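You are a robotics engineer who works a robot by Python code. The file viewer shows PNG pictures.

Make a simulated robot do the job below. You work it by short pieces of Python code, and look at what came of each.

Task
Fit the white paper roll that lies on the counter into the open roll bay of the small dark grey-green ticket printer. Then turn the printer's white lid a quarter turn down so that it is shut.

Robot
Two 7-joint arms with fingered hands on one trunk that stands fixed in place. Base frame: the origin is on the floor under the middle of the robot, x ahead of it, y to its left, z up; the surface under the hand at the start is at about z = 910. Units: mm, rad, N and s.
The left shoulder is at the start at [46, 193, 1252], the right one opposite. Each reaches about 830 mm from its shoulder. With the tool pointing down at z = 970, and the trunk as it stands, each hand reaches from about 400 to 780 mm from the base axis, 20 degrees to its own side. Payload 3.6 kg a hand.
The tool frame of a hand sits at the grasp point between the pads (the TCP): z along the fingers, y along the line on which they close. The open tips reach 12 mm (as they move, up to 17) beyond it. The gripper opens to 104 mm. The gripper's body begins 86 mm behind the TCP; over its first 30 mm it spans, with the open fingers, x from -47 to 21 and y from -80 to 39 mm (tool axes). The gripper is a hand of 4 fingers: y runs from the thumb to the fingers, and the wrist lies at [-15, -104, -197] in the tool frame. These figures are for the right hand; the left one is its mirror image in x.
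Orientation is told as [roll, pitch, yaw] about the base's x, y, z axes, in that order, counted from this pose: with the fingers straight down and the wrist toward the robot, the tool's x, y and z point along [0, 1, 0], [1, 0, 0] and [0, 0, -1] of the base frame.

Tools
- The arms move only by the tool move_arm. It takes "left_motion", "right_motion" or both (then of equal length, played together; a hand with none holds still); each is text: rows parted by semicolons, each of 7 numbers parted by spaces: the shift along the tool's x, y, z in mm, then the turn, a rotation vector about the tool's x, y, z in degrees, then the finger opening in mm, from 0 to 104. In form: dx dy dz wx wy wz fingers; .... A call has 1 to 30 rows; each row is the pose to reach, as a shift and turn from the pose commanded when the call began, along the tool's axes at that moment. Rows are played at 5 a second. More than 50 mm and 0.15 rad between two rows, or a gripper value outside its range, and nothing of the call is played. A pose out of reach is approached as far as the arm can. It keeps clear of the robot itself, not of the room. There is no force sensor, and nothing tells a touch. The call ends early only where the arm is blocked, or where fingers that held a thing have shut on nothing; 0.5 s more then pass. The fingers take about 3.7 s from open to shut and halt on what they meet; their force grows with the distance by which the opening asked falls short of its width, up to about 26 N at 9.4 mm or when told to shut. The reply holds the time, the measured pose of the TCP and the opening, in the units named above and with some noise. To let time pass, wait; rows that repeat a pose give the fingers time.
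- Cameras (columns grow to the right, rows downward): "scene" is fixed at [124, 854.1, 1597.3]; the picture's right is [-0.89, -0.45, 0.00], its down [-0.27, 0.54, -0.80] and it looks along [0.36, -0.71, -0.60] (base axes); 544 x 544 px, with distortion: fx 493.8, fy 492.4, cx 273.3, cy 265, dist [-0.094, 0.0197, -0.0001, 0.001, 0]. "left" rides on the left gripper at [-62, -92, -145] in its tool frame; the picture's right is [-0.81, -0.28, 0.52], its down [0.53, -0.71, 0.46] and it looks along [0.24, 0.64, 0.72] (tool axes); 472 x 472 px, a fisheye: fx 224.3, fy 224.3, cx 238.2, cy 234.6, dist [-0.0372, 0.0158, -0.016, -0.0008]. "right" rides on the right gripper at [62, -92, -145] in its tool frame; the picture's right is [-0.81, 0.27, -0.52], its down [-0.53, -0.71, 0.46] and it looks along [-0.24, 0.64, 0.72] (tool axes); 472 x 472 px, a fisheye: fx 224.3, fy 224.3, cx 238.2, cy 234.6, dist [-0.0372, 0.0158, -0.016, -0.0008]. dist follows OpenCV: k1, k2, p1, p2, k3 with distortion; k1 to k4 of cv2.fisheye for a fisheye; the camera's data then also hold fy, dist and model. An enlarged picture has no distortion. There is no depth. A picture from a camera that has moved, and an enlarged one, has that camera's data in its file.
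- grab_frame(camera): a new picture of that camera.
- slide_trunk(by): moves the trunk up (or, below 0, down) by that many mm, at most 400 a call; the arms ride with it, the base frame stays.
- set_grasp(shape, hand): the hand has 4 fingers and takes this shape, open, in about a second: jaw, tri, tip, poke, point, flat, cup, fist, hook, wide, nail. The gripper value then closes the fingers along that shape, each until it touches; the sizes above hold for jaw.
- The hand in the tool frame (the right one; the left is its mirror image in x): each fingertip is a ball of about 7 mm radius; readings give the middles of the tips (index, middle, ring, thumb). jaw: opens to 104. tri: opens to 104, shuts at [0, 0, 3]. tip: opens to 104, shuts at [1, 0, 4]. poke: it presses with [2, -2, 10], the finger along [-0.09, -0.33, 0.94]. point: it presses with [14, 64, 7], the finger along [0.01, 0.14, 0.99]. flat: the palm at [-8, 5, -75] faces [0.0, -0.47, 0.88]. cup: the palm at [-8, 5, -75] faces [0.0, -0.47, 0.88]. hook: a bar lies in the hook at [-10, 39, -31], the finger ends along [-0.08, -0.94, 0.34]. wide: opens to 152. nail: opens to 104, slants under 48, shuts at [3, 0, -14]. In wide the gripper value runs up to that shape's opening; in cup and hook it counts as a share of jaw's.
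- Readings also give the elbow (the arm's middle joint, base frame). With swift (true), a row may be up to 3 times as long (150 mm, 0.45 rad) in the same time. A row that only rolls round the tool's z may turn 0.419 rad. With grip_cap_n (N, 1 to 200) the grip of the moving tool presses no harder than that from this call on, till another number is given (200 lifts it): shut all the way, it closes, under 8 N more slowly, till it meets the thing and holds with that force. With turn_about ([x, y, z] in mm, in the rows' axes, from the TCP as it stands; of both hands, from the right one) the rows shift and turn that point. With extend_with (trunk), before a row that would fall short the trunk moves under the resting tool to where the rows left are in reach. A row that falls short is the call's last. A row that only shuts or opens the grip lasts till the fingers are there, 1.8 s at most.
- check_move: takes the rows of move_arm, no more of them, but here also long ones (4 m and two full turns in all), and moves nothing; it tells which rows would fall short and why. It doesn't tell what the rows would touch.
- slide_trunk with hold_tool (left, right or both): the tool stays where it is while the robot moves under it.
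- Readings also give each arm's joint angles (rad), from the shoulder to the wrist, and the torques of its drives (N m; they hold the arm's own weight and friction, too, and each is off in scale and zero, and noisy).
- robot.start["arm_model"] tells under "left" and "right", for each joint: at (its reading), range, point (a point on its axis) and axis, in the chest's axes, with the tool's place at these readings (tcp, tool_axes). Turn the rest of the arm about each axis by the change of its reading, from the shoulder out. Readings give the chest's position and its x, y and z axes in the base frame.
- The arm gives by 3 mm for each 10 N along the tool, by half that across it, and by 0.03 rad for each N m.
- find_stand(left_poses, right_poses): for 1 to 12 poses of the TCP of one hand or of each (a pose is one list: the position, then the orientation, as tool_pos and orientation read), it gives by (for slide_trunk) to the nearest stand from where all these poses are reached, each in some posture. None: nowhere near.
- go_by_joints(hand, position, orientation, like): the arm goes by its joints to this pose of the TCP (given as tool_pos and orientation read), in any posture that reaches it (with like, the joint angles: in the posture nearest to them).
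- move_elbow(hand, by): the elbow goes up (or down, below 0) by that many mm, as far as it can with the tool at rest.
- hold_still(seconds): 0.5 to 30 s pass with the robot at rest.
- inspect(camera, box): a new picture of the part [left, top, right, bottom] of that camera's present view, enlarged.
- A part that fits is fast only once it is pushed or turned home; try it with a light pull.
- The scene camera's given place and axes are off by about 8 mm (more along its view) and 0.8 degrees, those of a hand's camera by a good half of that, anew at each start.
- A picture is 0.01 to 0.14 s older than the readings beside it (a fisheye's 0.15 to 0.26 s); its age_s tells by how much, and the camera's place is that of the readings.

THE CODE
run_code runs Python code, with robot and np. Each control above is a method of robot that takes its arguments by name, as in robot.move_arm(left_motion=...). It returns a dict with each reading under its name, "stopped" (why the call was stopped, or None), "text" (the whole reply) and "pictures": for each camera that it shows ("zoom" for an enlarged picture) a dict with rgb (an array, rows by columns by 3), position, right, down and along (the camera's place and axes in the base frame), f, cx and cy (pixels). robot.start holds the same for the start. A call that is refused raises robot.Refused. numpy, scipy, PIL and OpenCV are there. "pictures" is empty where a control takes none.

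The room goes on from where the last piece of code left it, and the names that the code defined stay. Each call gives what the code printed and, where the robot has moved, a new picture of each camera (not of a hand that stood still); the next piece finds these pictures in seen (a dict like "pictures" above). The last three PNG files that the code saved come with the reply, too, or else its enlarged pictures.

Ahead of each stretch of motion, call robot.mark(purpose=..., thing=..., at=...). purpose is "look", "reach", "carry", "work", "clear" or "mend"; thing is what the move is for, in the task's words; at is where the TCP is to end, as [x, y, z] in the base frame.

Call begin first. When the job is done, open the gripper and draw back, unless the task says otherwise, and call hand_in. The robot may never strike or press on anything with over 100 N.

Request:
begin()

```text
The code runs in /workdir/runs/start0.
t: 0.0
left_tool_pos: [341.0, 357.0, 1235.9]
left_orientation: [0.0, 0.001, -0.002]
left_opening: 103.5
left_shape: jaw
left_fingertips: [[-5.9, 58.7, 2.6], [10.9, 58.8, 3.7], [27.9, 59.9, 0.3], [-0.6, -59.2, 1.1]]
left_joint angles: [0.225, 1.478, 0.913, 2.22, 1.609, -1.731, 0.585]
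left_joint torques: [5.73, 8.23, 4.87, -1.35, -0.32, 0.75, -0.06]
left_elbow: [63.7, 502.7, 1245.3]
right_tool_pos: [483.9, -34.1, 1328.7]
right_orientation: [0.0, -0.001, 0.0]
right_opening: 104.0
right_shape: jaw
right_fingertips: [[6.1, 58.3, 2.8], [-10.5, 58.1, 4.4], [-28.5, 59.0, -0.6], [0.6, -59.6, 2.4]]
right_joint angles: [2.323, 0.405, -1.19, 1.625, -1.777, 1.862, -1.993]
right_joint torques: [12.44, 1.67, 4.78, -1.62, -0.82, -0.32, 0.12]
right_elbow: [314.2, -288.7, 1382.7]
trunk travel left (down, up): [-477.0, 59.0]
chest position: [27.5, -0.2, 1257.8]
chest axes: [[0.9435, -0.0002, -0.3313], [0.0002, 1.0, 0.0], [0.3313, -0.0001, 0.9435]]
at 0 s; pictures: scene, right, left
```

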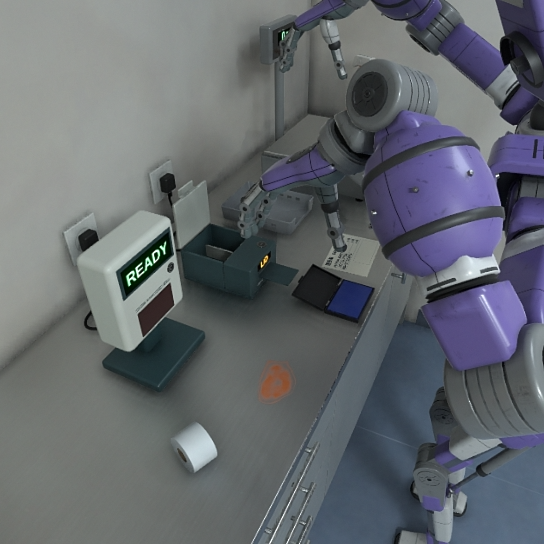

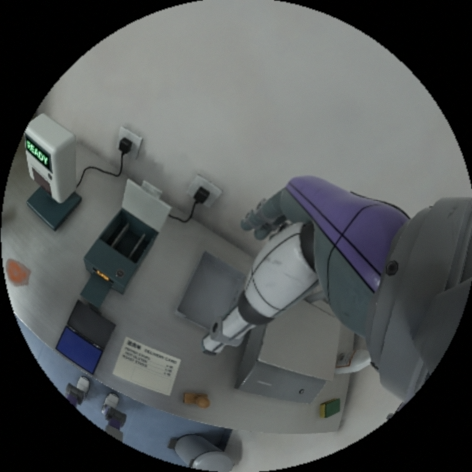

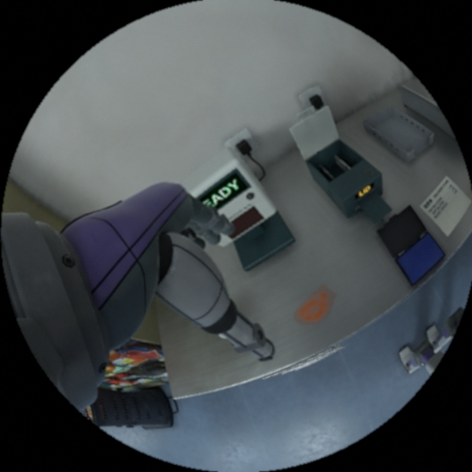

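```python
import json, os, cv2
from PIL import Image
st=robot.start
print(st.keys())
for k,p in st['pictures'].items():
    print(k,{a:b for a,b in p.items() if a!='rgb'})
print(st['arm_model'])
Z={}
Z['s_pr']=robot.inspect(camera='scene',box=[160,170,310,320])['pictures']['zoom']
Z['s_roll']=robot.inspect(camera='scene',box=[148,403,238,493])['pictures']['zoom']
Z['r_pr']=robot.inspect(camera='right',box=[65,175,195,305])['pictures']['zoom']
for k,p in Z.items():
    print(k,p['rgb'].shape,{a:b for a,b in p.items() if a!='rgb'})
```

```text
dict_keys(['stopped', 'text', 't', 'left_tool_pos', 'left_orientation', 'left_opening', 'left_shape', 'left_fingertips', 'left_joint angles', 'left_joint torques', 'left_elbow', 'right_tool_pos', 'right_orientation', 'right_opening', 'right_shape', 'right_fingertips', 'right_joint angles', 'right_joint torques', 'right_elbow', 'trunk travel left (down, up)', 'chest position', 'chest axes', 'pictures', 'arm_model'])
scene {'position': array([ 124. ,  854.1, 1597.3]), 'right': array([-0.8932, -0.4497,  0.    ]), 'down': array([-0.27  ,  0.5362, -0.7998]), 'along': array([ 0.3597, -0.7143, -0.6003]), 'f': 493.8, 'cx': 273.3, 'cy': 265.0, 'fy': 492.4, 'dist': array([-0.094 ,  0.0197, -0.0001,  0.001 ,  0.    ]), 'model': 'radial', 'age_s': 0.083}
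right {'position': array([ 391.5,   28.4, 1474.2]), 'right': array([ 0.2755, -0.8107,  0.5167]), 'down': array([-0.7126, -0.533 , -0.4563]), 'along': array([ 0.6453, -0.2424, -0.7245]), 'f': 224.3, 'cx': 238.2, 'cy': 234.6, 'fy': 224.3, 'dist': array([-0.0372,  0.0158, -0.016 , -0.0008]), 'model': 'fisheye', 'age_s': 0.185}
left {'position': array([ 250.3,  295.5, 1380.5]), 'right': array([-0.2755, -0.8112, -0.5157]), 'down': array([-0.7134,  0.5321, -0.456 ]), 'along': array([ 0.6443,  0.2423, -0.7253]), 'f': 224.3, 'cx': 238.2, 'cy': 234.6, 'fy': 224.3, 'dist': array([-0.0372,  0.0158, -0.016 , -0.0008]), 'model': 'fisheye', 'age_s': 0.237}
{'left': {'at': [0.22427, 1.47864, 0.91316, 2.22058, 1.60954, -1.73206, 0.58399], 'range': [[-1.15192, 2.96706], [-0.40143, 2.56563], [-2.56563, 2.56563], [0.03491, 2.51327], [-2.86234, 2.86234], [-2.00713, 2.00713], [-3.00197, 3.00197]], 'point': [[20.0, 124.6, 0.0], [20.0, 192.6, 0.0], [21.9, 285.8, -8.4], [38.6, 505.4, -1.6], [76.2, 479.6, 83.6], [139.4, 373.0, 235.3], [185.2, 373.0, 204.8]], 'axis': [[0.0, -1.0, 0.0], [0.9749, 0.0, 0.2225], [-0.0205, -0.9958, 0.0896], [0.907, -0.0562, -0.4173], [-0.3225, 0.5446, -0.7742], [-0.3057, -0.834, -0.4593], [-0.8324, 0.0, 0.5542]], 'slides': [False, False, False, False, False, False, False], 'tcp': [303.3, 358.0, 83.7], 'tool_axes': [[0.0002, 1.0, 0.0003], [0.9435, -0.0003, 0.3313], [0.3313, 0.0003, -0.9435]]}, 'right': {'at': [2.32251, 0.40561, -1.19119, 1.62473, -1.77709, 1.86262, -1.99352], 'range': [[-1.15192, 2.96706], [-0.40143, 2.56563], [-2.56563, 2.56563], [0.03491, 2.51327], [-2.86234, 2.86234], [-2.00713, 2.00713], [-3.00197, 3.00197]], 'point': [[20.0, -124.6, 0.0], [20.0, -192.6, 0.0], [82.8, -229.5, 58.7], [229.8, -290.8, 211.0], [247.4, -220.5, 274.9], [243.2, -49.4, 370.1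], [289.0, -49.4, 339.7]], 'axis': [[0.0, -1.0, 0.0], [0.6829, 0.0, -0.7305], [0.6713, -0.3945, 0.6275], [-0.7411, -0.3406, 0.5786], [-0.0216, 0.8735, 0.4864], [-0.505, 0.4103, -0.7593], [0.8326, -0.0003, -0.5539]], 'slides': [False, False, False, False, False, False, False], 'tcp': [407.1, -34.5, 218.7], 'tool_axes': [[0.0003, 1.0, -0.0001], [0.9434, -0.0002, 0.3316], [0.3316, -0.0002, -0.9434]]}}
s_pr (544, 544, 3) {'position': array([ 124. ,  854.1, 1597.3]), 'right': array([-0.8932, -0.4497,  0.    ]), 'down': array([-0.27  ,  0.5362, -0.7998]), 'along': array([ 0.3597, -0.7143, -0.6003]), 'f': 1771.0, 'cx': 410.9, 'cy': 344.6, 'age_s': 0.083}
s_roll (544, 544, 3) {'position': array([ 124. ,  854.1, 1597.3]), 'right': array([-0.8932, -0.4497,  0.    ]), 'down': array([-0.27  ,  0.5362, -0.7998]), 'along': array([ 0.3597, -0.7143, -0.6003]), 'f': 2815.0, 'cx': 740.9, 'cy': -795.4, 'age_s': 0.083}
r_pr (472, 472, 3) {'position': array([ 391.5,   28.4, 1474.2]), 'right': array([ 0.2755, -0.8107,  0.5167]), 'down': array([-0.7126, -0.533 , -0.4563]), 'along': array([ 0.6453, -0.2424, -0.7245]), 'f': 542.9, 'cx': 578.0, 'cy': 216.1, 'age_s': 0.185}
at 0 s; pictures: 002_zoom.png, 003_zoom.png, 004_zoom.png
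```

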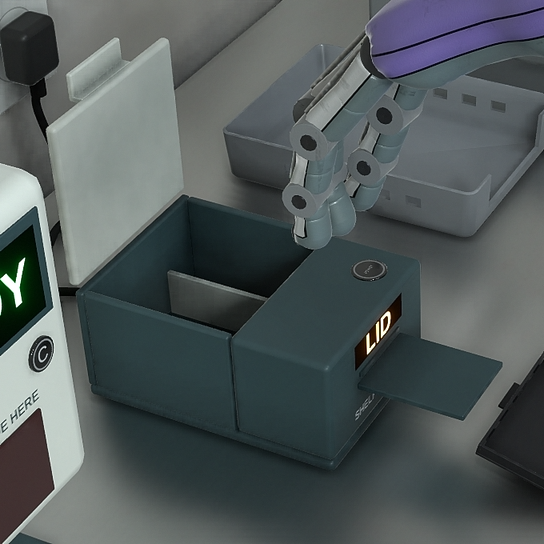

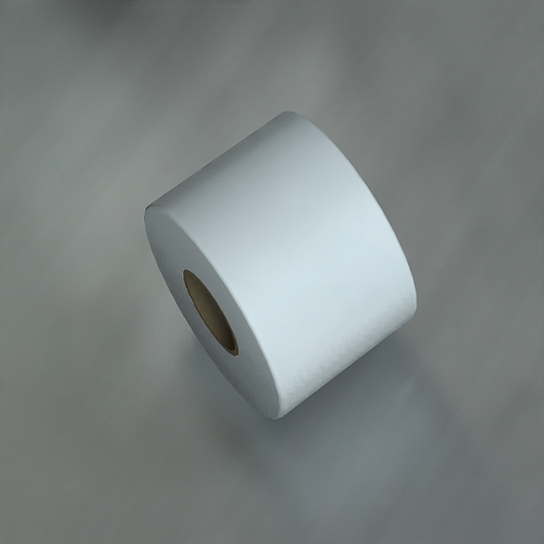

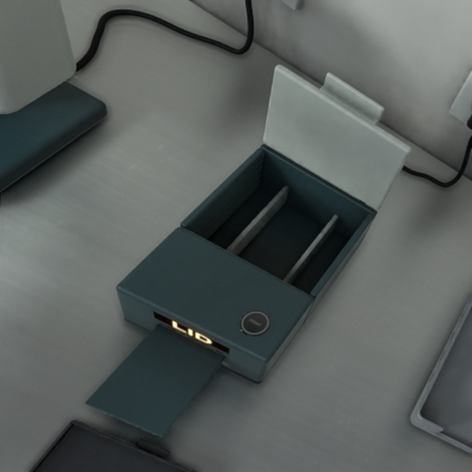

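```python
Z['l_pr']=robot.inspect(camera='left',box=[280,100,400,220])['pictures']['zoom']
Z['r_bay']=robot.inspect(camera='right',box=[95,200,165,270])['pictures']['zoom']
Z['s_bay']=robot.inspect(camera='scene',box=[170,205,260,295])['pictures']['zoom']
for k,p in Z.items():
    print(k,p['rgb'].shape,{a:b for a,b in p.items() if a!='rgb'})
print(os.listdir('.'))
```

```text
s_pr (544, 544, 3) {'position': array([ 124. ,  854.1, 1597.3]), 'right': array([-0.8932, -0.4497,  0.    ]), 'down': array([-0.27  ,  0.5362, -0.7998]), 'along': array([ 0.3597, -0.7143, -0.6003]), 'f': 1771.0, 'cx': 410.9, 'cy': 344.6, 'age_s': 0.083}
s_roll (544, 544, 3) {'position': array([ 124. ,  854.1, 1597.3]), 'right': array([-0.8932, -0.4497,  0.    ]), 'down': array([-0.27  ,  0.5362, -0.7998]), 'along': array([ 0.3597, -0.7143, -0.6003]), 'f': 2815.0, 'cx': 740.9, 'cy': -795.4, 'age_s': 0.083}
r_pr (472, 472, 3) {'position': array([ 391.5,   28.4, 1474.2]), 'right': array([ 0.2755, -0.8107,  0.5167]), 'down': array([-0.7126, -0.533 , -0.4563]), 'along': array([ 0.6453, -0.2424, -0.7245]), 'f': 542.9, 'cx': 578.0, 'cy': 216.1, 'age_s': 0.185}
l_pr (472, 472, 3) {'position': array([ 250.3,  295.5, 1380.5]), 'right': array([-0.2755, -0.8112, -0.5157]), 'down': array([-0.7134,  0.5321, -0.456 ]), 'along': array([ 0.6443,  0.2423, -0.7253]), 'f': 502.8, 'cx': -95.1, 'cy': 488.2, 'age_s': 0.237}
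r_bay (472, 472, 3) {'position': array([ 391.5,   28.4, 1474.2]), 'right': array([ 0.2755, -0.8107,  0.5167]), 'down': array([-0.7126, -0.533 , -0.4563]), 'along': array([ 0.6453, -0.2424, -0.7245]), 'f': 1109.9, 'cx': 849.2, 'cy': 233.5, 'age_s': 0.185}
s_bay (544, 544, 3) {'position': array([ 124. ,  854.1, 1597.3]), 'right': array([-0.8932, -0.4497,  0.    ]), 'down': array([-0.27  ,  0.5362, -0.7998]), 'along': array([ 0.3597, -0.7143, -0.6003]), 'f': 2959.0, 'cx': 623.2, 'cy': 362.8, 'age_s': 0.083}
['now.json', '.link', '.new', '.mark', '.shown', 'printed.txt', 'pics']
at 0 s; pictures: 005_zoom.png, 006_zoom.png, 007_zoom.png
```

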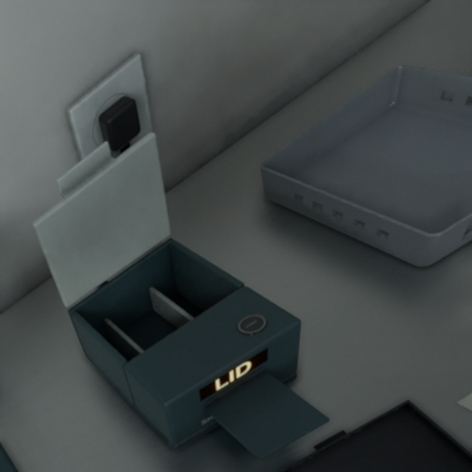

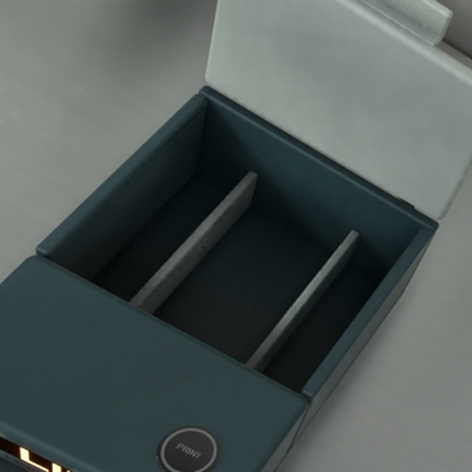

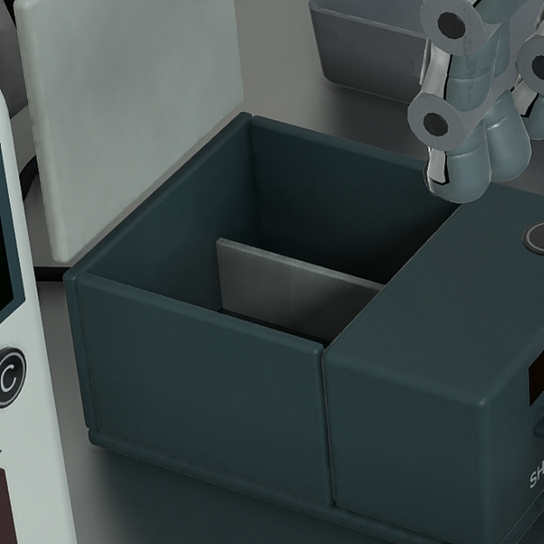

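```python
np.set_printoptions(precision=2,suppress=True,linewidth=160)
from scipy.spatial.transform import Rotation as Rot
from scipy.optimize import least_squares
def camR(p): return np.array([p['right'],p['down'],p['along']]).T
def ray(p,uv):
    K=np.array([[p['f'],0,p['cx']],[0,p.get('fy',p['f']),p['cy']],[0,0,1.]])
    a=np.array([[uv]],float)
    if p.get('model')=='fisheye': x=cv2.fisheye.undistortPoints(a,K,np.array(p['dist']))[0,0]
    elif p.get('model')=='radial': x=cv2.undistortPoints(a,K,np.array(p['dist']))[0,0]
    else: x=[(uv[0]-p['cx'])/p['f'],(uv[1]-p['cy'])/p['f']]
    d=camR(p)@np.array([x[0],x[1],1]); return np.array(p['position'],float),d/np.linalg.norm(d)
def proj(p,X):
    X=np.atleast_2d(X).astype(float); c=(X-p['position'])@camR(p)
    K=np.array([[p['f'],0,p['cx']],[0,p.get('fy',p['f']),p['cy']],[0,0,1.]])
    if p.get('model')=='fisheye': return cv2.fisheye.projectPoints(c[None],np.zeros(3),np.zeros(3),K,np.array(p['dist']))[0][0]
    if p.get('model')=='radial': return cv2.projectPoints(c,np.zeros(3),np.zeros(3),K,np.array(p['dist']))[0][:,0]
    return c[:,:2]/c[:,2:]*p['f']+[p['cx'],p['cy']]
def tri(obs):
    A=np.zeros((3,3));b=np.zeros(3)
    for k,uv in obs:
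        o,d=ray(Z[k],uv);M=np.eye(3)-np.outer(d,d);A+=M;b+=M@o
    X=np.linalg.solve(A,b)
    return X,np.array([np.linalg.norm(np.cross(X-ray(Z[k],uv)[0],ray(Z[k],uv)[1])) for k,uv in obs])
def onz(p,uv,z):
    o,d=ray(p,uv);return o+d*(z-o[2])/d[2]
P={'BL':[('s_bay',(68,277)),('r_bay',(204,88)),('l_pr',(69,310))],
'BR':[('s_bay',(246,113)),('r_bay',(438,224)),('l_pr',(170,238))],
'ML':[('s_bay',(322,347)),('r_bay',(37,251)),('l_pr',(126,364))],
'MR':[('r_bay',(311,400)),('l_pr',(243,286))],
'FL':[('s_bay',(484,403)),('l_pr',(165,409)),('r_pr',(117,287))],
'FR':[('s_pr',(419,262)),('l_pr',(300,320)),('r_pr',(268,362))],
'GR':[('s_bay',(219,240)),('r_bay',(354,232)),('l_pr',(151,288))],
'GL':[('r_bay',(252,173)),('l_pr',(107,319))],
'LL':[('s_pr',(50,128)),('r_pr',(277,66)),('l_pr',(35,224))],
'LR':[('s_pr',(166,39)),('r_pr',(410,148)),('l_pr',(154,133))],
'TL':[('s_pr',(69,73)),('r_pr',(328,73)),('l_pr',(58,180))],
'TR':[('s_pr',(117,39)),('r_pr',(383,108)),('l_pr',(107,142))],
'btn':[('s_pr',(370,270)),('r_pr',(255,323)),('l_pr',(251,324))],
'FLb':[('s_pr',(333,470)),('l_pr',(174,449))],
}
for k,o in P.items(): print(k,*tri(o))
for uv in [(210,312),(285,265)]:
    print(onz(Z['s_roll'],uv,940))
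```

```text
BL [682.4  179.94 991.  ] [3.13 2.02 3.32]
BR [682.67  63.73 993.17] [3.81 2.61 4.67]
ML [578.3  178.26 992.89] [3.87 1.54 4.86]
MR [584.04  62.62 981.13] [1.4 1.4]
FL [515.69 179.44 990.56] [4.36 6.29 2.75]
FR [516.89  63.02 992.57] [3.29 4.47 2.05]
GR [676.96  95.58 955.86] [3.88 2.2  4.18]
GL [681.15 148.92 946.27] [0.27 0.27]
LL [ 685.33  180.06 1100.08] [5.08 2.21 3.93]
LR [ 685.6    63.41 1101.37] [4.83 1.47 4.34]
TL [ 695.03  145.85 1115.35] [5.18 2.4  4.  ]
TR [ 695.68   97.8  1114.92] [4.73 2.18 3.77]
btn [537.13  88.01 995.65] [3.41 2.02 4.59]
FLb [509.71 186.24 928.66] [0.81 0.81]
[427.13 553.41 940.  ]
[417.55 533.69 940.  ]
at 0 s; pictures: none, as the robot has not moved
```

```python
Z['l_bay']=robot.inspect(camera='left',box=[298,130,368,200])['pictures']['zoom']
Z['s_pad']=robot.inspect(camera='scene',box=[280,220,390,330])['pictures']['zoom']
Z['l_pad']=robot.inspect(camera='left',box=[365,180,472,287])['pictures']['zoom']
Z['r_pad']=robot.inspect(camera='right',box=[50,280,190,420])['pictures']['zoom']
Z['s_rd']=robot.inspect(camera='scene',box=[60,205,250,395])['pictures']['zoom']
Z['l_rd']=robot.inspect(camera='left',box=[180,150,305,275])['pictures']['zoom']
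Z['r_rd']=robot.inspect(camera='right',box=[10,110,135,235])['pictures']['zoom']
def sheet(keys,name,s=1.5,gam=0.7):
    ims=[]
    for k in keys:
        a=Z[k]['rgb']; a=(255*(a/255.)**gam).astype(np.uint8)
        b=np.zeros((544,544,3),np.uint8); b[:a.shape[0],:a.shape[1]]=a
        ims.append(cv2.resize(b,None,fx=s,fy=s,interpolation=cv2.INTER_CUBIC))
    Image.fromarray(np.hstack(ims)).save(name)
sheet(['s_pad','l_pad','r_pad'],'a.png',1)
sheet(['s_rd','l_rd','r_rd'],'b.png',1)
sheet(['l_bay'],'c.png',2,0.6)
```

```text
at 0 s; pictures: a.png, b.png, c.png
```

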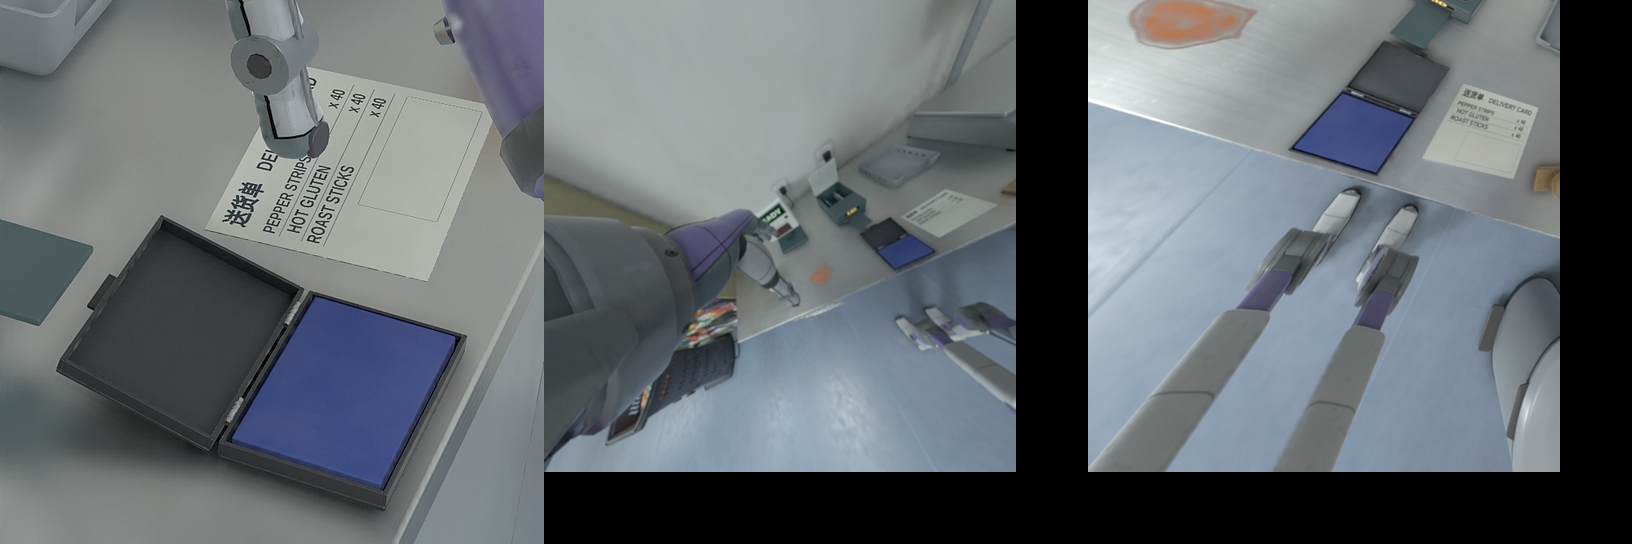

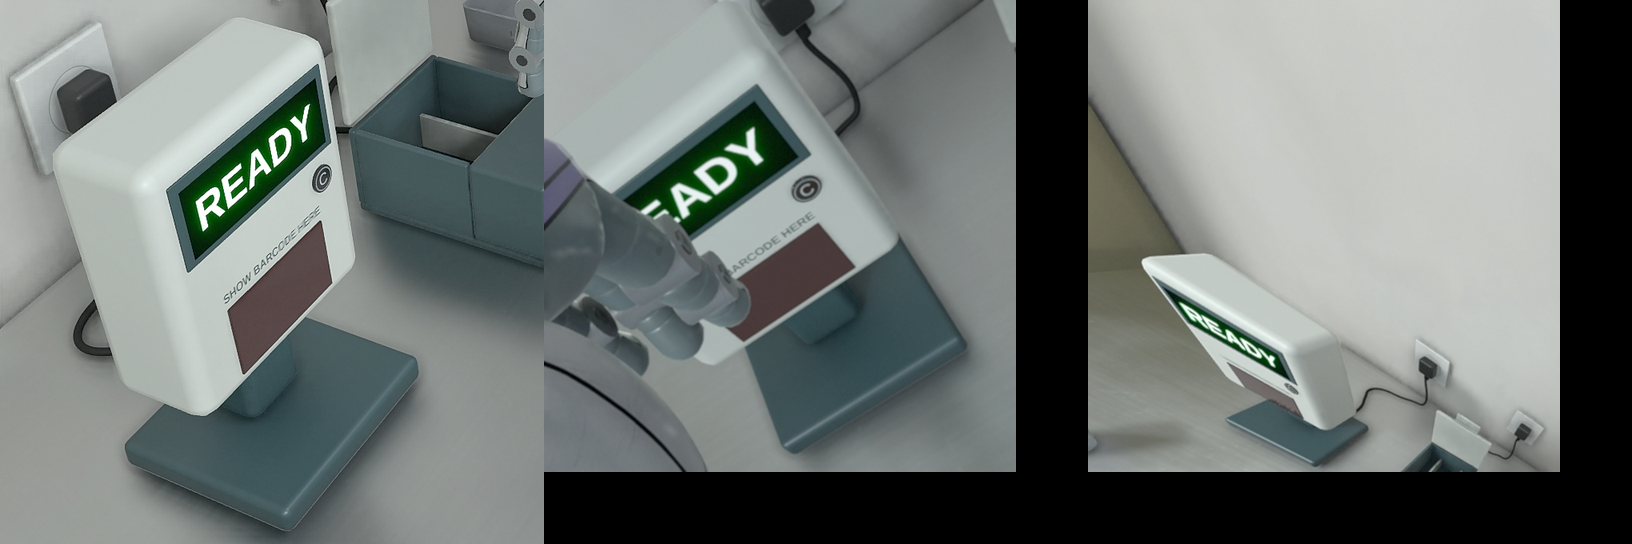

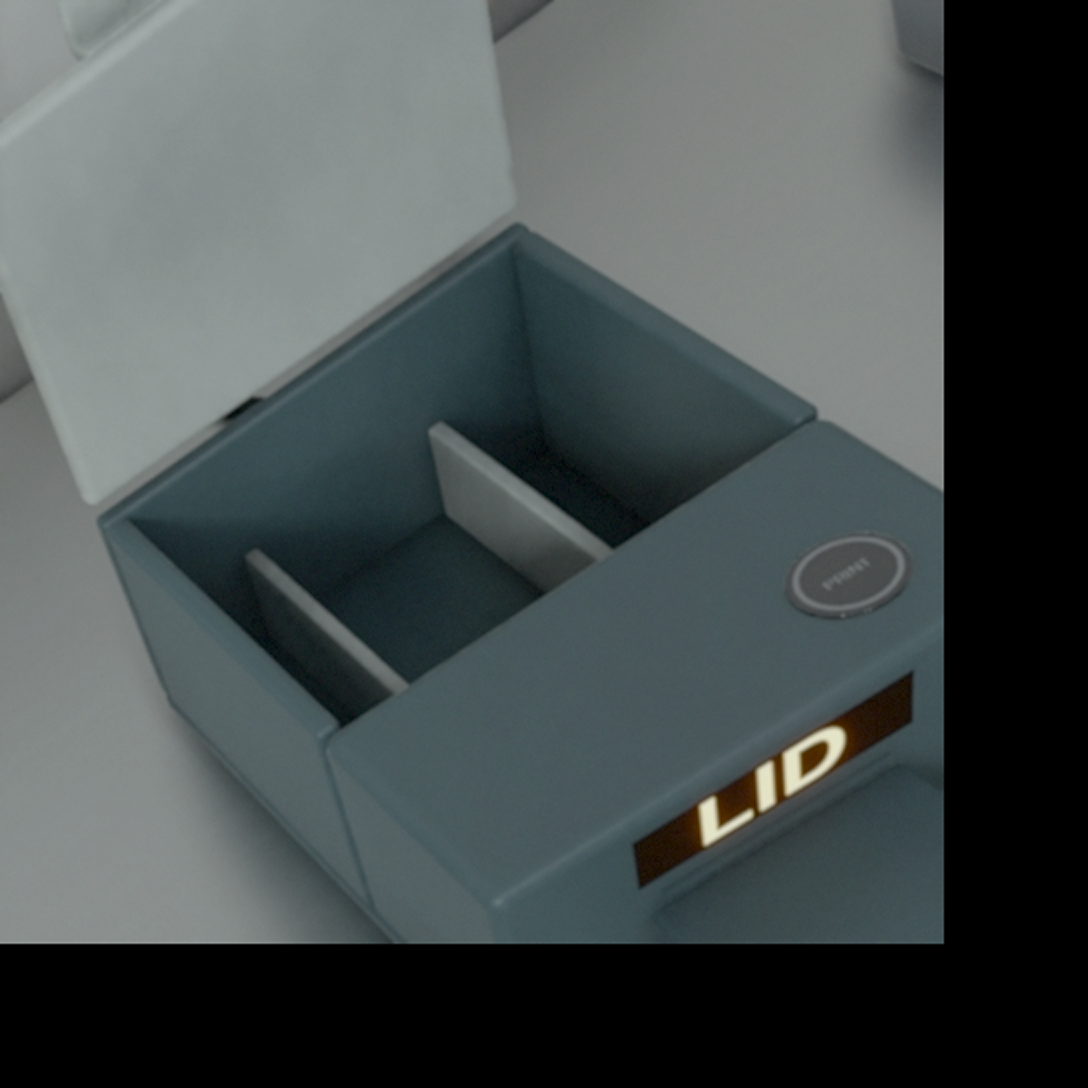

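```python
Z['l_pad']=robot.inspect(camera='left',box=[385,225,447,287])['pictures']['zoom']
Z['l_card']=robot.inspect(camera='left',box=[412,185,464,237])['pictures']['zoom']
Z['r_pad']=robot.inspect(camera='right',box=[55,313,117,375])['pictures']['zoom']
Z['r_card']=robot.inspect(camera='right',box=[108,328,183,403])['pictures']['zoom']
Z['r_rd']=robot.inspect(camera='right',box=[22,135,87,200])['pictures']['zoom']
sheet(['l_pad','l_card'],'a.png',1.5)
sheet(['r_pad','r_card'],'b.png',1.5)
sheet(['r_rd'],'c.png',1.5)
```

```text
at 0 s; pictures: a.png, b.png, c.png
```

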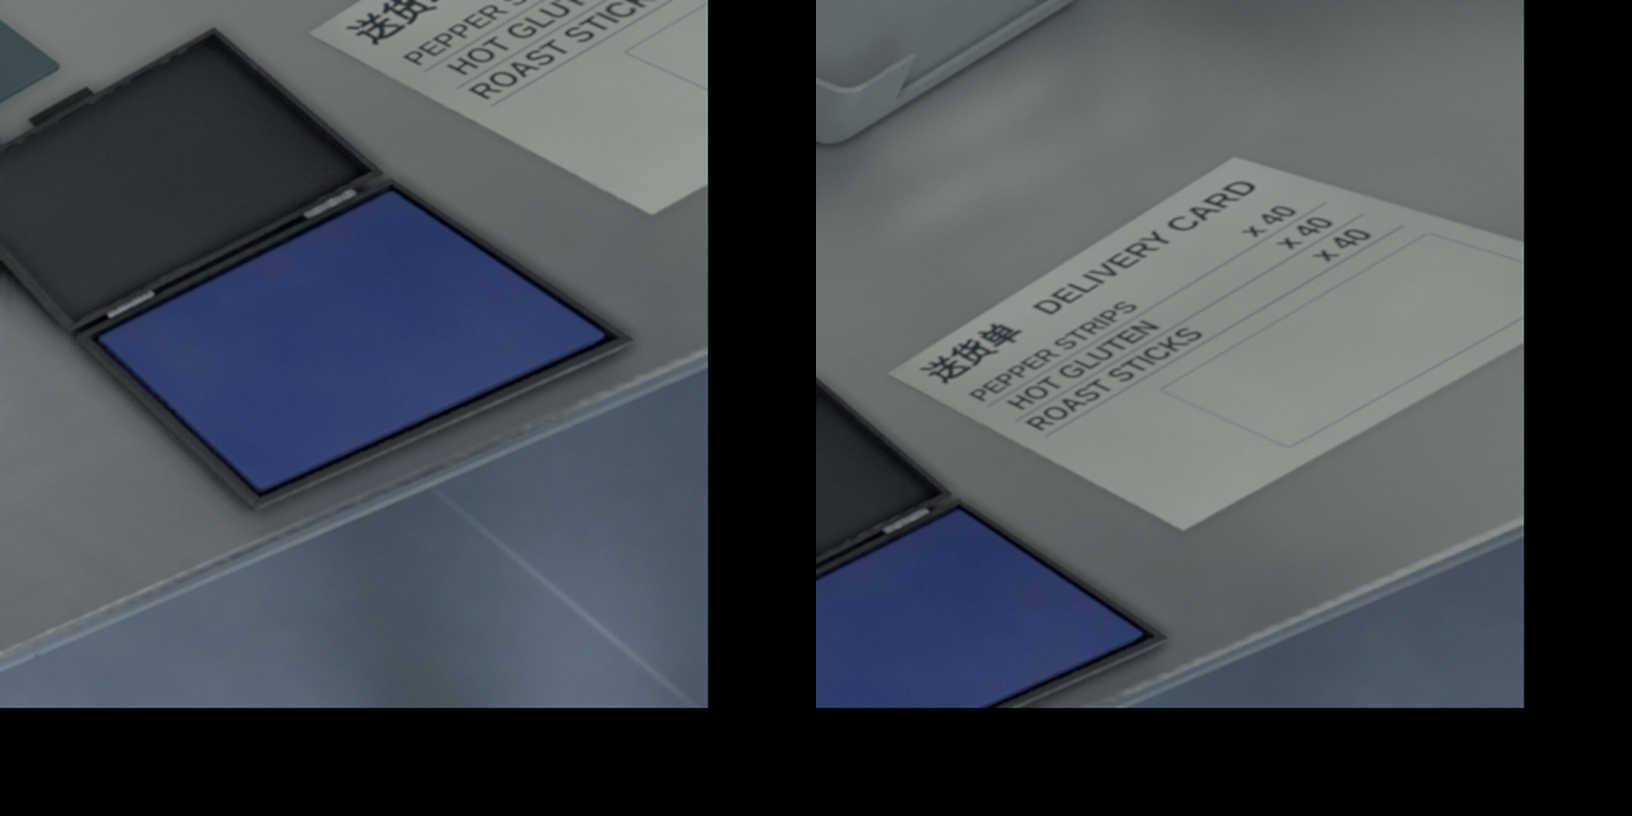

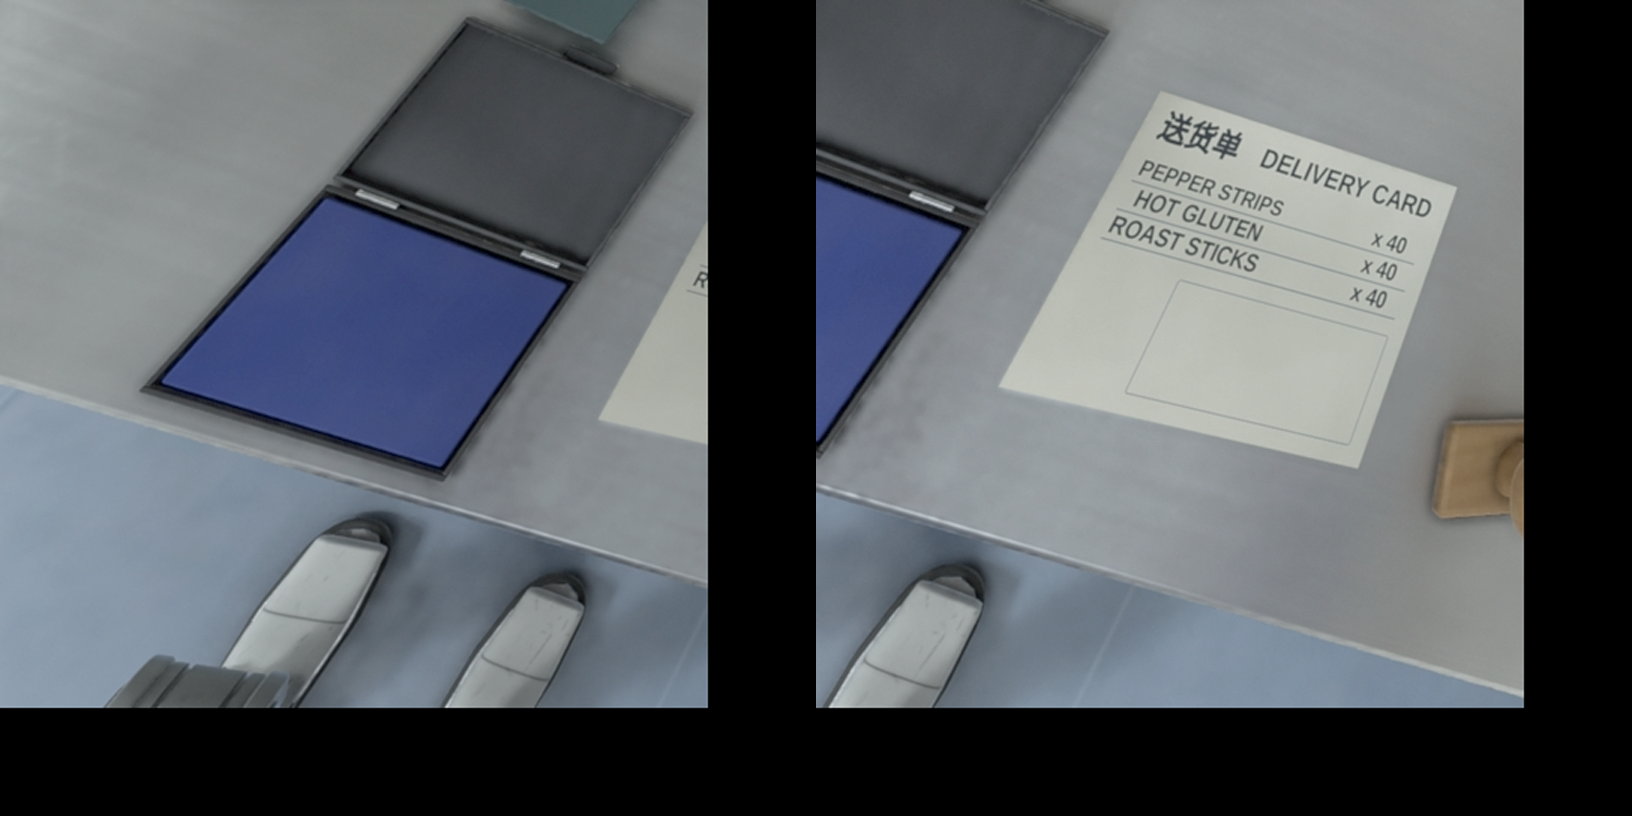

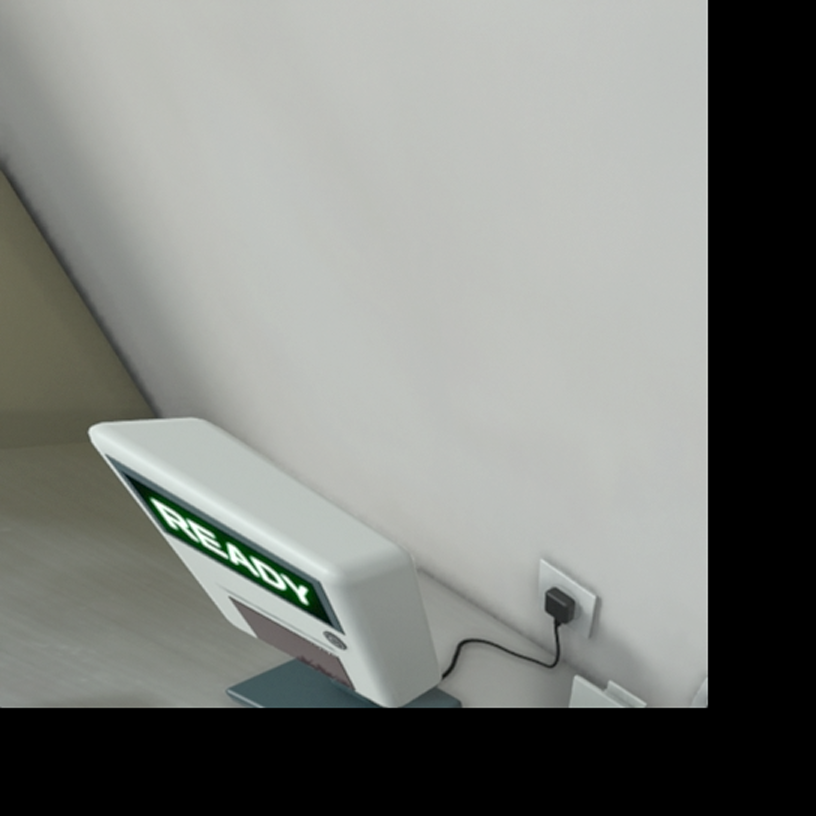

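```python
def s15(u,v,k=0): return ((u-816*k+.5)/1.5-.5,(v+.5)/1.5-.5)
def s2(u,v): return ((u+.5)/2-.5,(v+.5)/2-.5)
P.update({
'c1':[('s_pad',(205,228.5)),('l_card',s15(889,373,1)),('r_card',s15(1161,91,1))],
'c2':[('s_pad',(428,280)),('l_card',s15(1183,530,1)),('r_card',s15(999,386,1))],
'c3':[('l_card',s15(1235,157,1)),('r_card',s15(1457,187,1))],
'c4':[('s_pad',(358,204)),('l_card',s15(1161,389,1)),('r_card',s15(1179,280,1))],
'c5':[('s_pad',(437,221)),('l_card',s15(1288,447,1)),('r_card',s15(1126,392,1))],
'c6':[('s_pad',(406,96.5)),('l_card',s15(1429,233,1)),('r_card',s15(1388,336,1))],
'p1':[('s_pad',(232,438)),('l_pad',s15(98,339)),('r_pad',s15(329,196))],
'p2':[('s_pad',(314,296)),('l_pad',s15(391,191)),('r_pad',s15(568,285))],
'p3':[('s_pad',(456,337)),('l_pad',s15(606,336)),('r_pad',s15(441,467))],
'p4':[('s_pad',(383,486)),('l_pad',s15(261,491)),('r_pad',s15(161,383))],
'C':[('s_rd',(321.5,178)),('l_rd',(806.5-544,188.5)),('r_rd',s15(335,640))],
'w1':[('s_rd',(321,220.5)),('l_rd',(819-544,223)),('r_rd',s15(340,659))],
'w2':[('s_rd',(332,282)),('l_rd',(855-544,267))],
'w3':[('s_rd',(227,309)),('r_rd',s15(229,596))],
'd1':[('s_rd',(318,64)),('l_rd',(758-544,85))],
'd2':[('s_rd',(331,139)),('l_rd',(811-544,155)),('r_rd',s15(345,635))],
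'd3':[('s_rd',(166,191)),('r_rd',s15(105,455))],
})
P['GR']=[('s_bay',(219,240)),('r_bay',(354,232)),('l_bay',s2(436,426))]
P['GL']=[('r_bay',(252,173)),('l_bay',s2(252,551))]
P['MR']=[('r_bay',(312,399)),('l_bay',s2(818,411))]
del P['FLb']
Z0={k:dict(v) for k,v in Z.items()}
def adj(p,c):
    q=dict(p);R=camR(p);U,_,V=np.linalg.svd(R);R=U@V
    q['position']=np.array(p['position'])+R@c[:3]
    R=R@Rot.from_rotvec(np.radians(c[3:])).as_matrix()
    q['right'],q['down'],q['along']=R.T;return q
def bundle(P,extra=None):
    names=list(P);X0=np.array([tri(P[n])[0] for n in names])
    def res(v):
        C={c:v[6*i:6*i+6] for i,c in enumerate('slr')};X=dict(zip(names,v[18:].reshape(-1,3)))
        A={k:adj(p,C[k[0]]) for k,p in Z0.items()}
        r=[]
        for n in names:
            for k,uv in P[n]:
                o,d=ray(A[k],uv);e=X[n]-o;r+=list(np.cross(e/np.linalg.norm(e),d)/0.0008)
        r+=list(C['s']/[5,5,8,.5,.5,.5])+list(C['l']/[2.7,2.7,4,.28,.28,.28])+list(C['r']/[2.7,2.7,4,.28,.28,.28])
        for g,s in [(['c1','c2','c3','c4','c5','c6'],.2),(['p1','p2','p3','p4'],.3),(['BL','BR','ML','MR','FL','FR'],.8),(['d1','d3'],.5),(['w1','w3'],.5)]:
            z=np.array([X[n][2] for n in g]);r+=list((z-z.mean())/s)
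        r.append((X['c1'][2]-910.5)/4)
        if extra: r+=extra(A,X)
        return np.array(r)
    s=least_squares(res,np.r_[np.zeros(18),X0.ravel()],loss='soft_l1',f_scale=1.5)
    C={c:s.x[6*i:6*i+6] for i,c in enumerate('slr')}
    return C,dict(zip(names,s.x[18:].reshape(-1,3))),s
C,X,s=bundle(P)
print(C,s.cost)
for k in Z0: Z[k]=adj(Z0[k],C[k[0]])
for k,o in P.items(): print(k,X[k],*tri(o))
R0=np.array([[0,1,0],[1,0,0],[0,0,-1.]]).T
def Rof(o): return Rot.from_euler('xyz',o).as_matrix()@R0
def oof(R): return Rot.from_matrix(R@R0.T).as_euler('xyz')
tips=np.array(st['left_fingertips'])@Rof(st['left_orientation']).T+st['left_tool_pos']
print(proj(Z['s_bay'],tips),proj(Z['s_pad'],tips))
Z0['r_roll']=robot.inspect(camera='right',box=[0,195,40,235])['pictures']['zoom'];Z['r_roll']=adj(Z0['r_roll'],C['r'])
sheet(['s_roll'],'a.png',2)
Image.fromarray(cv2.resize(st['pictures']['right']['rgb'][160:280,0:120],None,fx=7,fy=7,interpolation=cv2.INTER_CUBIC)).save('b.png')
Image.fromarray(cv2.resize(st['pictures']['left']['rgb'],None,fx=2.5,fy=2.5,interpolation=cv2.INTER_CUBIC)).save('c.png')
```

```text
{'s': array([-0.72,  6.34,  5.6 , -0.25,  0.05,  0.45]), 'l': array([-1.64, -1.02, -0.66, -0.28,  0.28,  0.27]), 'r': array([ 0.5 ,  1.42, -0.44,  0.11, -0.45, -0.21])} 48.369789573476226
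BL [680.49 182.17 985.56] [680.54 182.25 985.53] [0.47 0.34 0.73]
BR [682.43  64.89 985.42] [681.58  65.07 986.29] [0.77 0.46 0.98]
ML [577.17 180.34 985.72] [576.97 180.46 986.37] [0.7  0.71 1.35]
MR [578.87  63.73 985.15] [578.76  63.79 985.42] [0.48 0.48]
FL [514.72 181.69 983.36] [514.43 181.57 983.33] [1.3  2.   0.95]
FR [515.97  63.61 984.5 ] [516.19  63.49 983.72] [0.41 0.95 0.63]
GR [675.58  97.29 949.4 ] [675.78  97.29 949.23] [0.23 0.32 0.21]
GL [674.7  150.78 950.3 ] [674.7  150.78 950.31] [0.25 0.25]
LL [ 682.6   182.13 1095.57] [ 683.11  182.17 1095.43] [0.76 0.42 0.61]
LR [ 684.09   64.92 1095.75] [ 684.06   64.8  1095.61] [0.35 1.   0.67]
TL [ 692.64  147.78 1110.54] [ 692.84  147.78 1110.55] [0.44 0.21 0.3 ]
TR [ 693.71   99.49 1109.89] [ 693.77   99.48 1109.69] [0.31 0.25 0.23]
btn [536.45  88.98 987.43] [536.35  88.98 987.43] [0.4  0.33 0.7 ]
c1 [426.02   9.83 911.02] [426.1    9.76 910.64] [0.17 0.28 0.13]
c2 [321.94   2.22 911.01] [321.89   2.11 910.8 ] [0.23 0.16 0.16]
c3 [ 437.28 -136.74  911.03] [ 437.26 -136.67  911.18] [0.02 0.02]
c4 [368.86 -38.8  911.05] [368.84 -38.76 911.04] [0.22 0.31 0.12]
c5 [331.84 -41.79 911.02] [331.77 -41.86 910.94] [0.27 0.24 0.05]
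c6 [ 376.24 -134.03  911.04] [ 376.34 -133.86  911.28] [0.39 0.27 0.14]
p1 [359.34 147.74 919.14] [359.41 147.64 918.97] [0.26 0.48 0.57]
p2 [360.15  45.63 919.22] [360.26  45.73 919.55] [0.44 0.21 0.31]
p3 [296.11  45.51 919.28] [296.13  45.7  919.83] [0.08 0.13 0.06]
p4 [295.15 147.21 919.15] [295.06 147.15 918.74] [0.35 0.13 0.3 ]
C [ 576.76  341.13 1085.38] [ 576.84  341.32 1085.18] [0.36 0.49 0.44]
w1 [ 576.92  347.8  1056.62] [ 577.17  347.71 1056.03] [0.08 0.67 0.72]
w2 [ 576.15  348.55 1006.89] [ 576.1   348.56 1006.85] [0.12 0.12]
w3 [ 576.7   438.   1057.26] [ 576.56  437.88 1057.7 ] [0.03 0.03]
d1 [ 577.87  327.23 1158.27] [ 577.78  327.25 1158.23] [0.16 0.16]
d2 [ 576.74  327.36 1103.74] [ 576.69  327.21 1104.1 ] [0.54 0.57 0.12]
d3 [ 576.27  459.83 1158.22] [ 576.26  459.84 1158.18] [0.12 0.12]
[[ 533.73   88.6 ]
 [ 498.19  128.59]
 [ 456.15  152.07]
 [1015.8   223.94]] [[-105.25   -1.9 ]
 [-134.31   30.8 ]
 [-168.69   50.  ]
 [ 288.9   108.76]]
at 0 s; pictures: a.png, b.png, c.png
```

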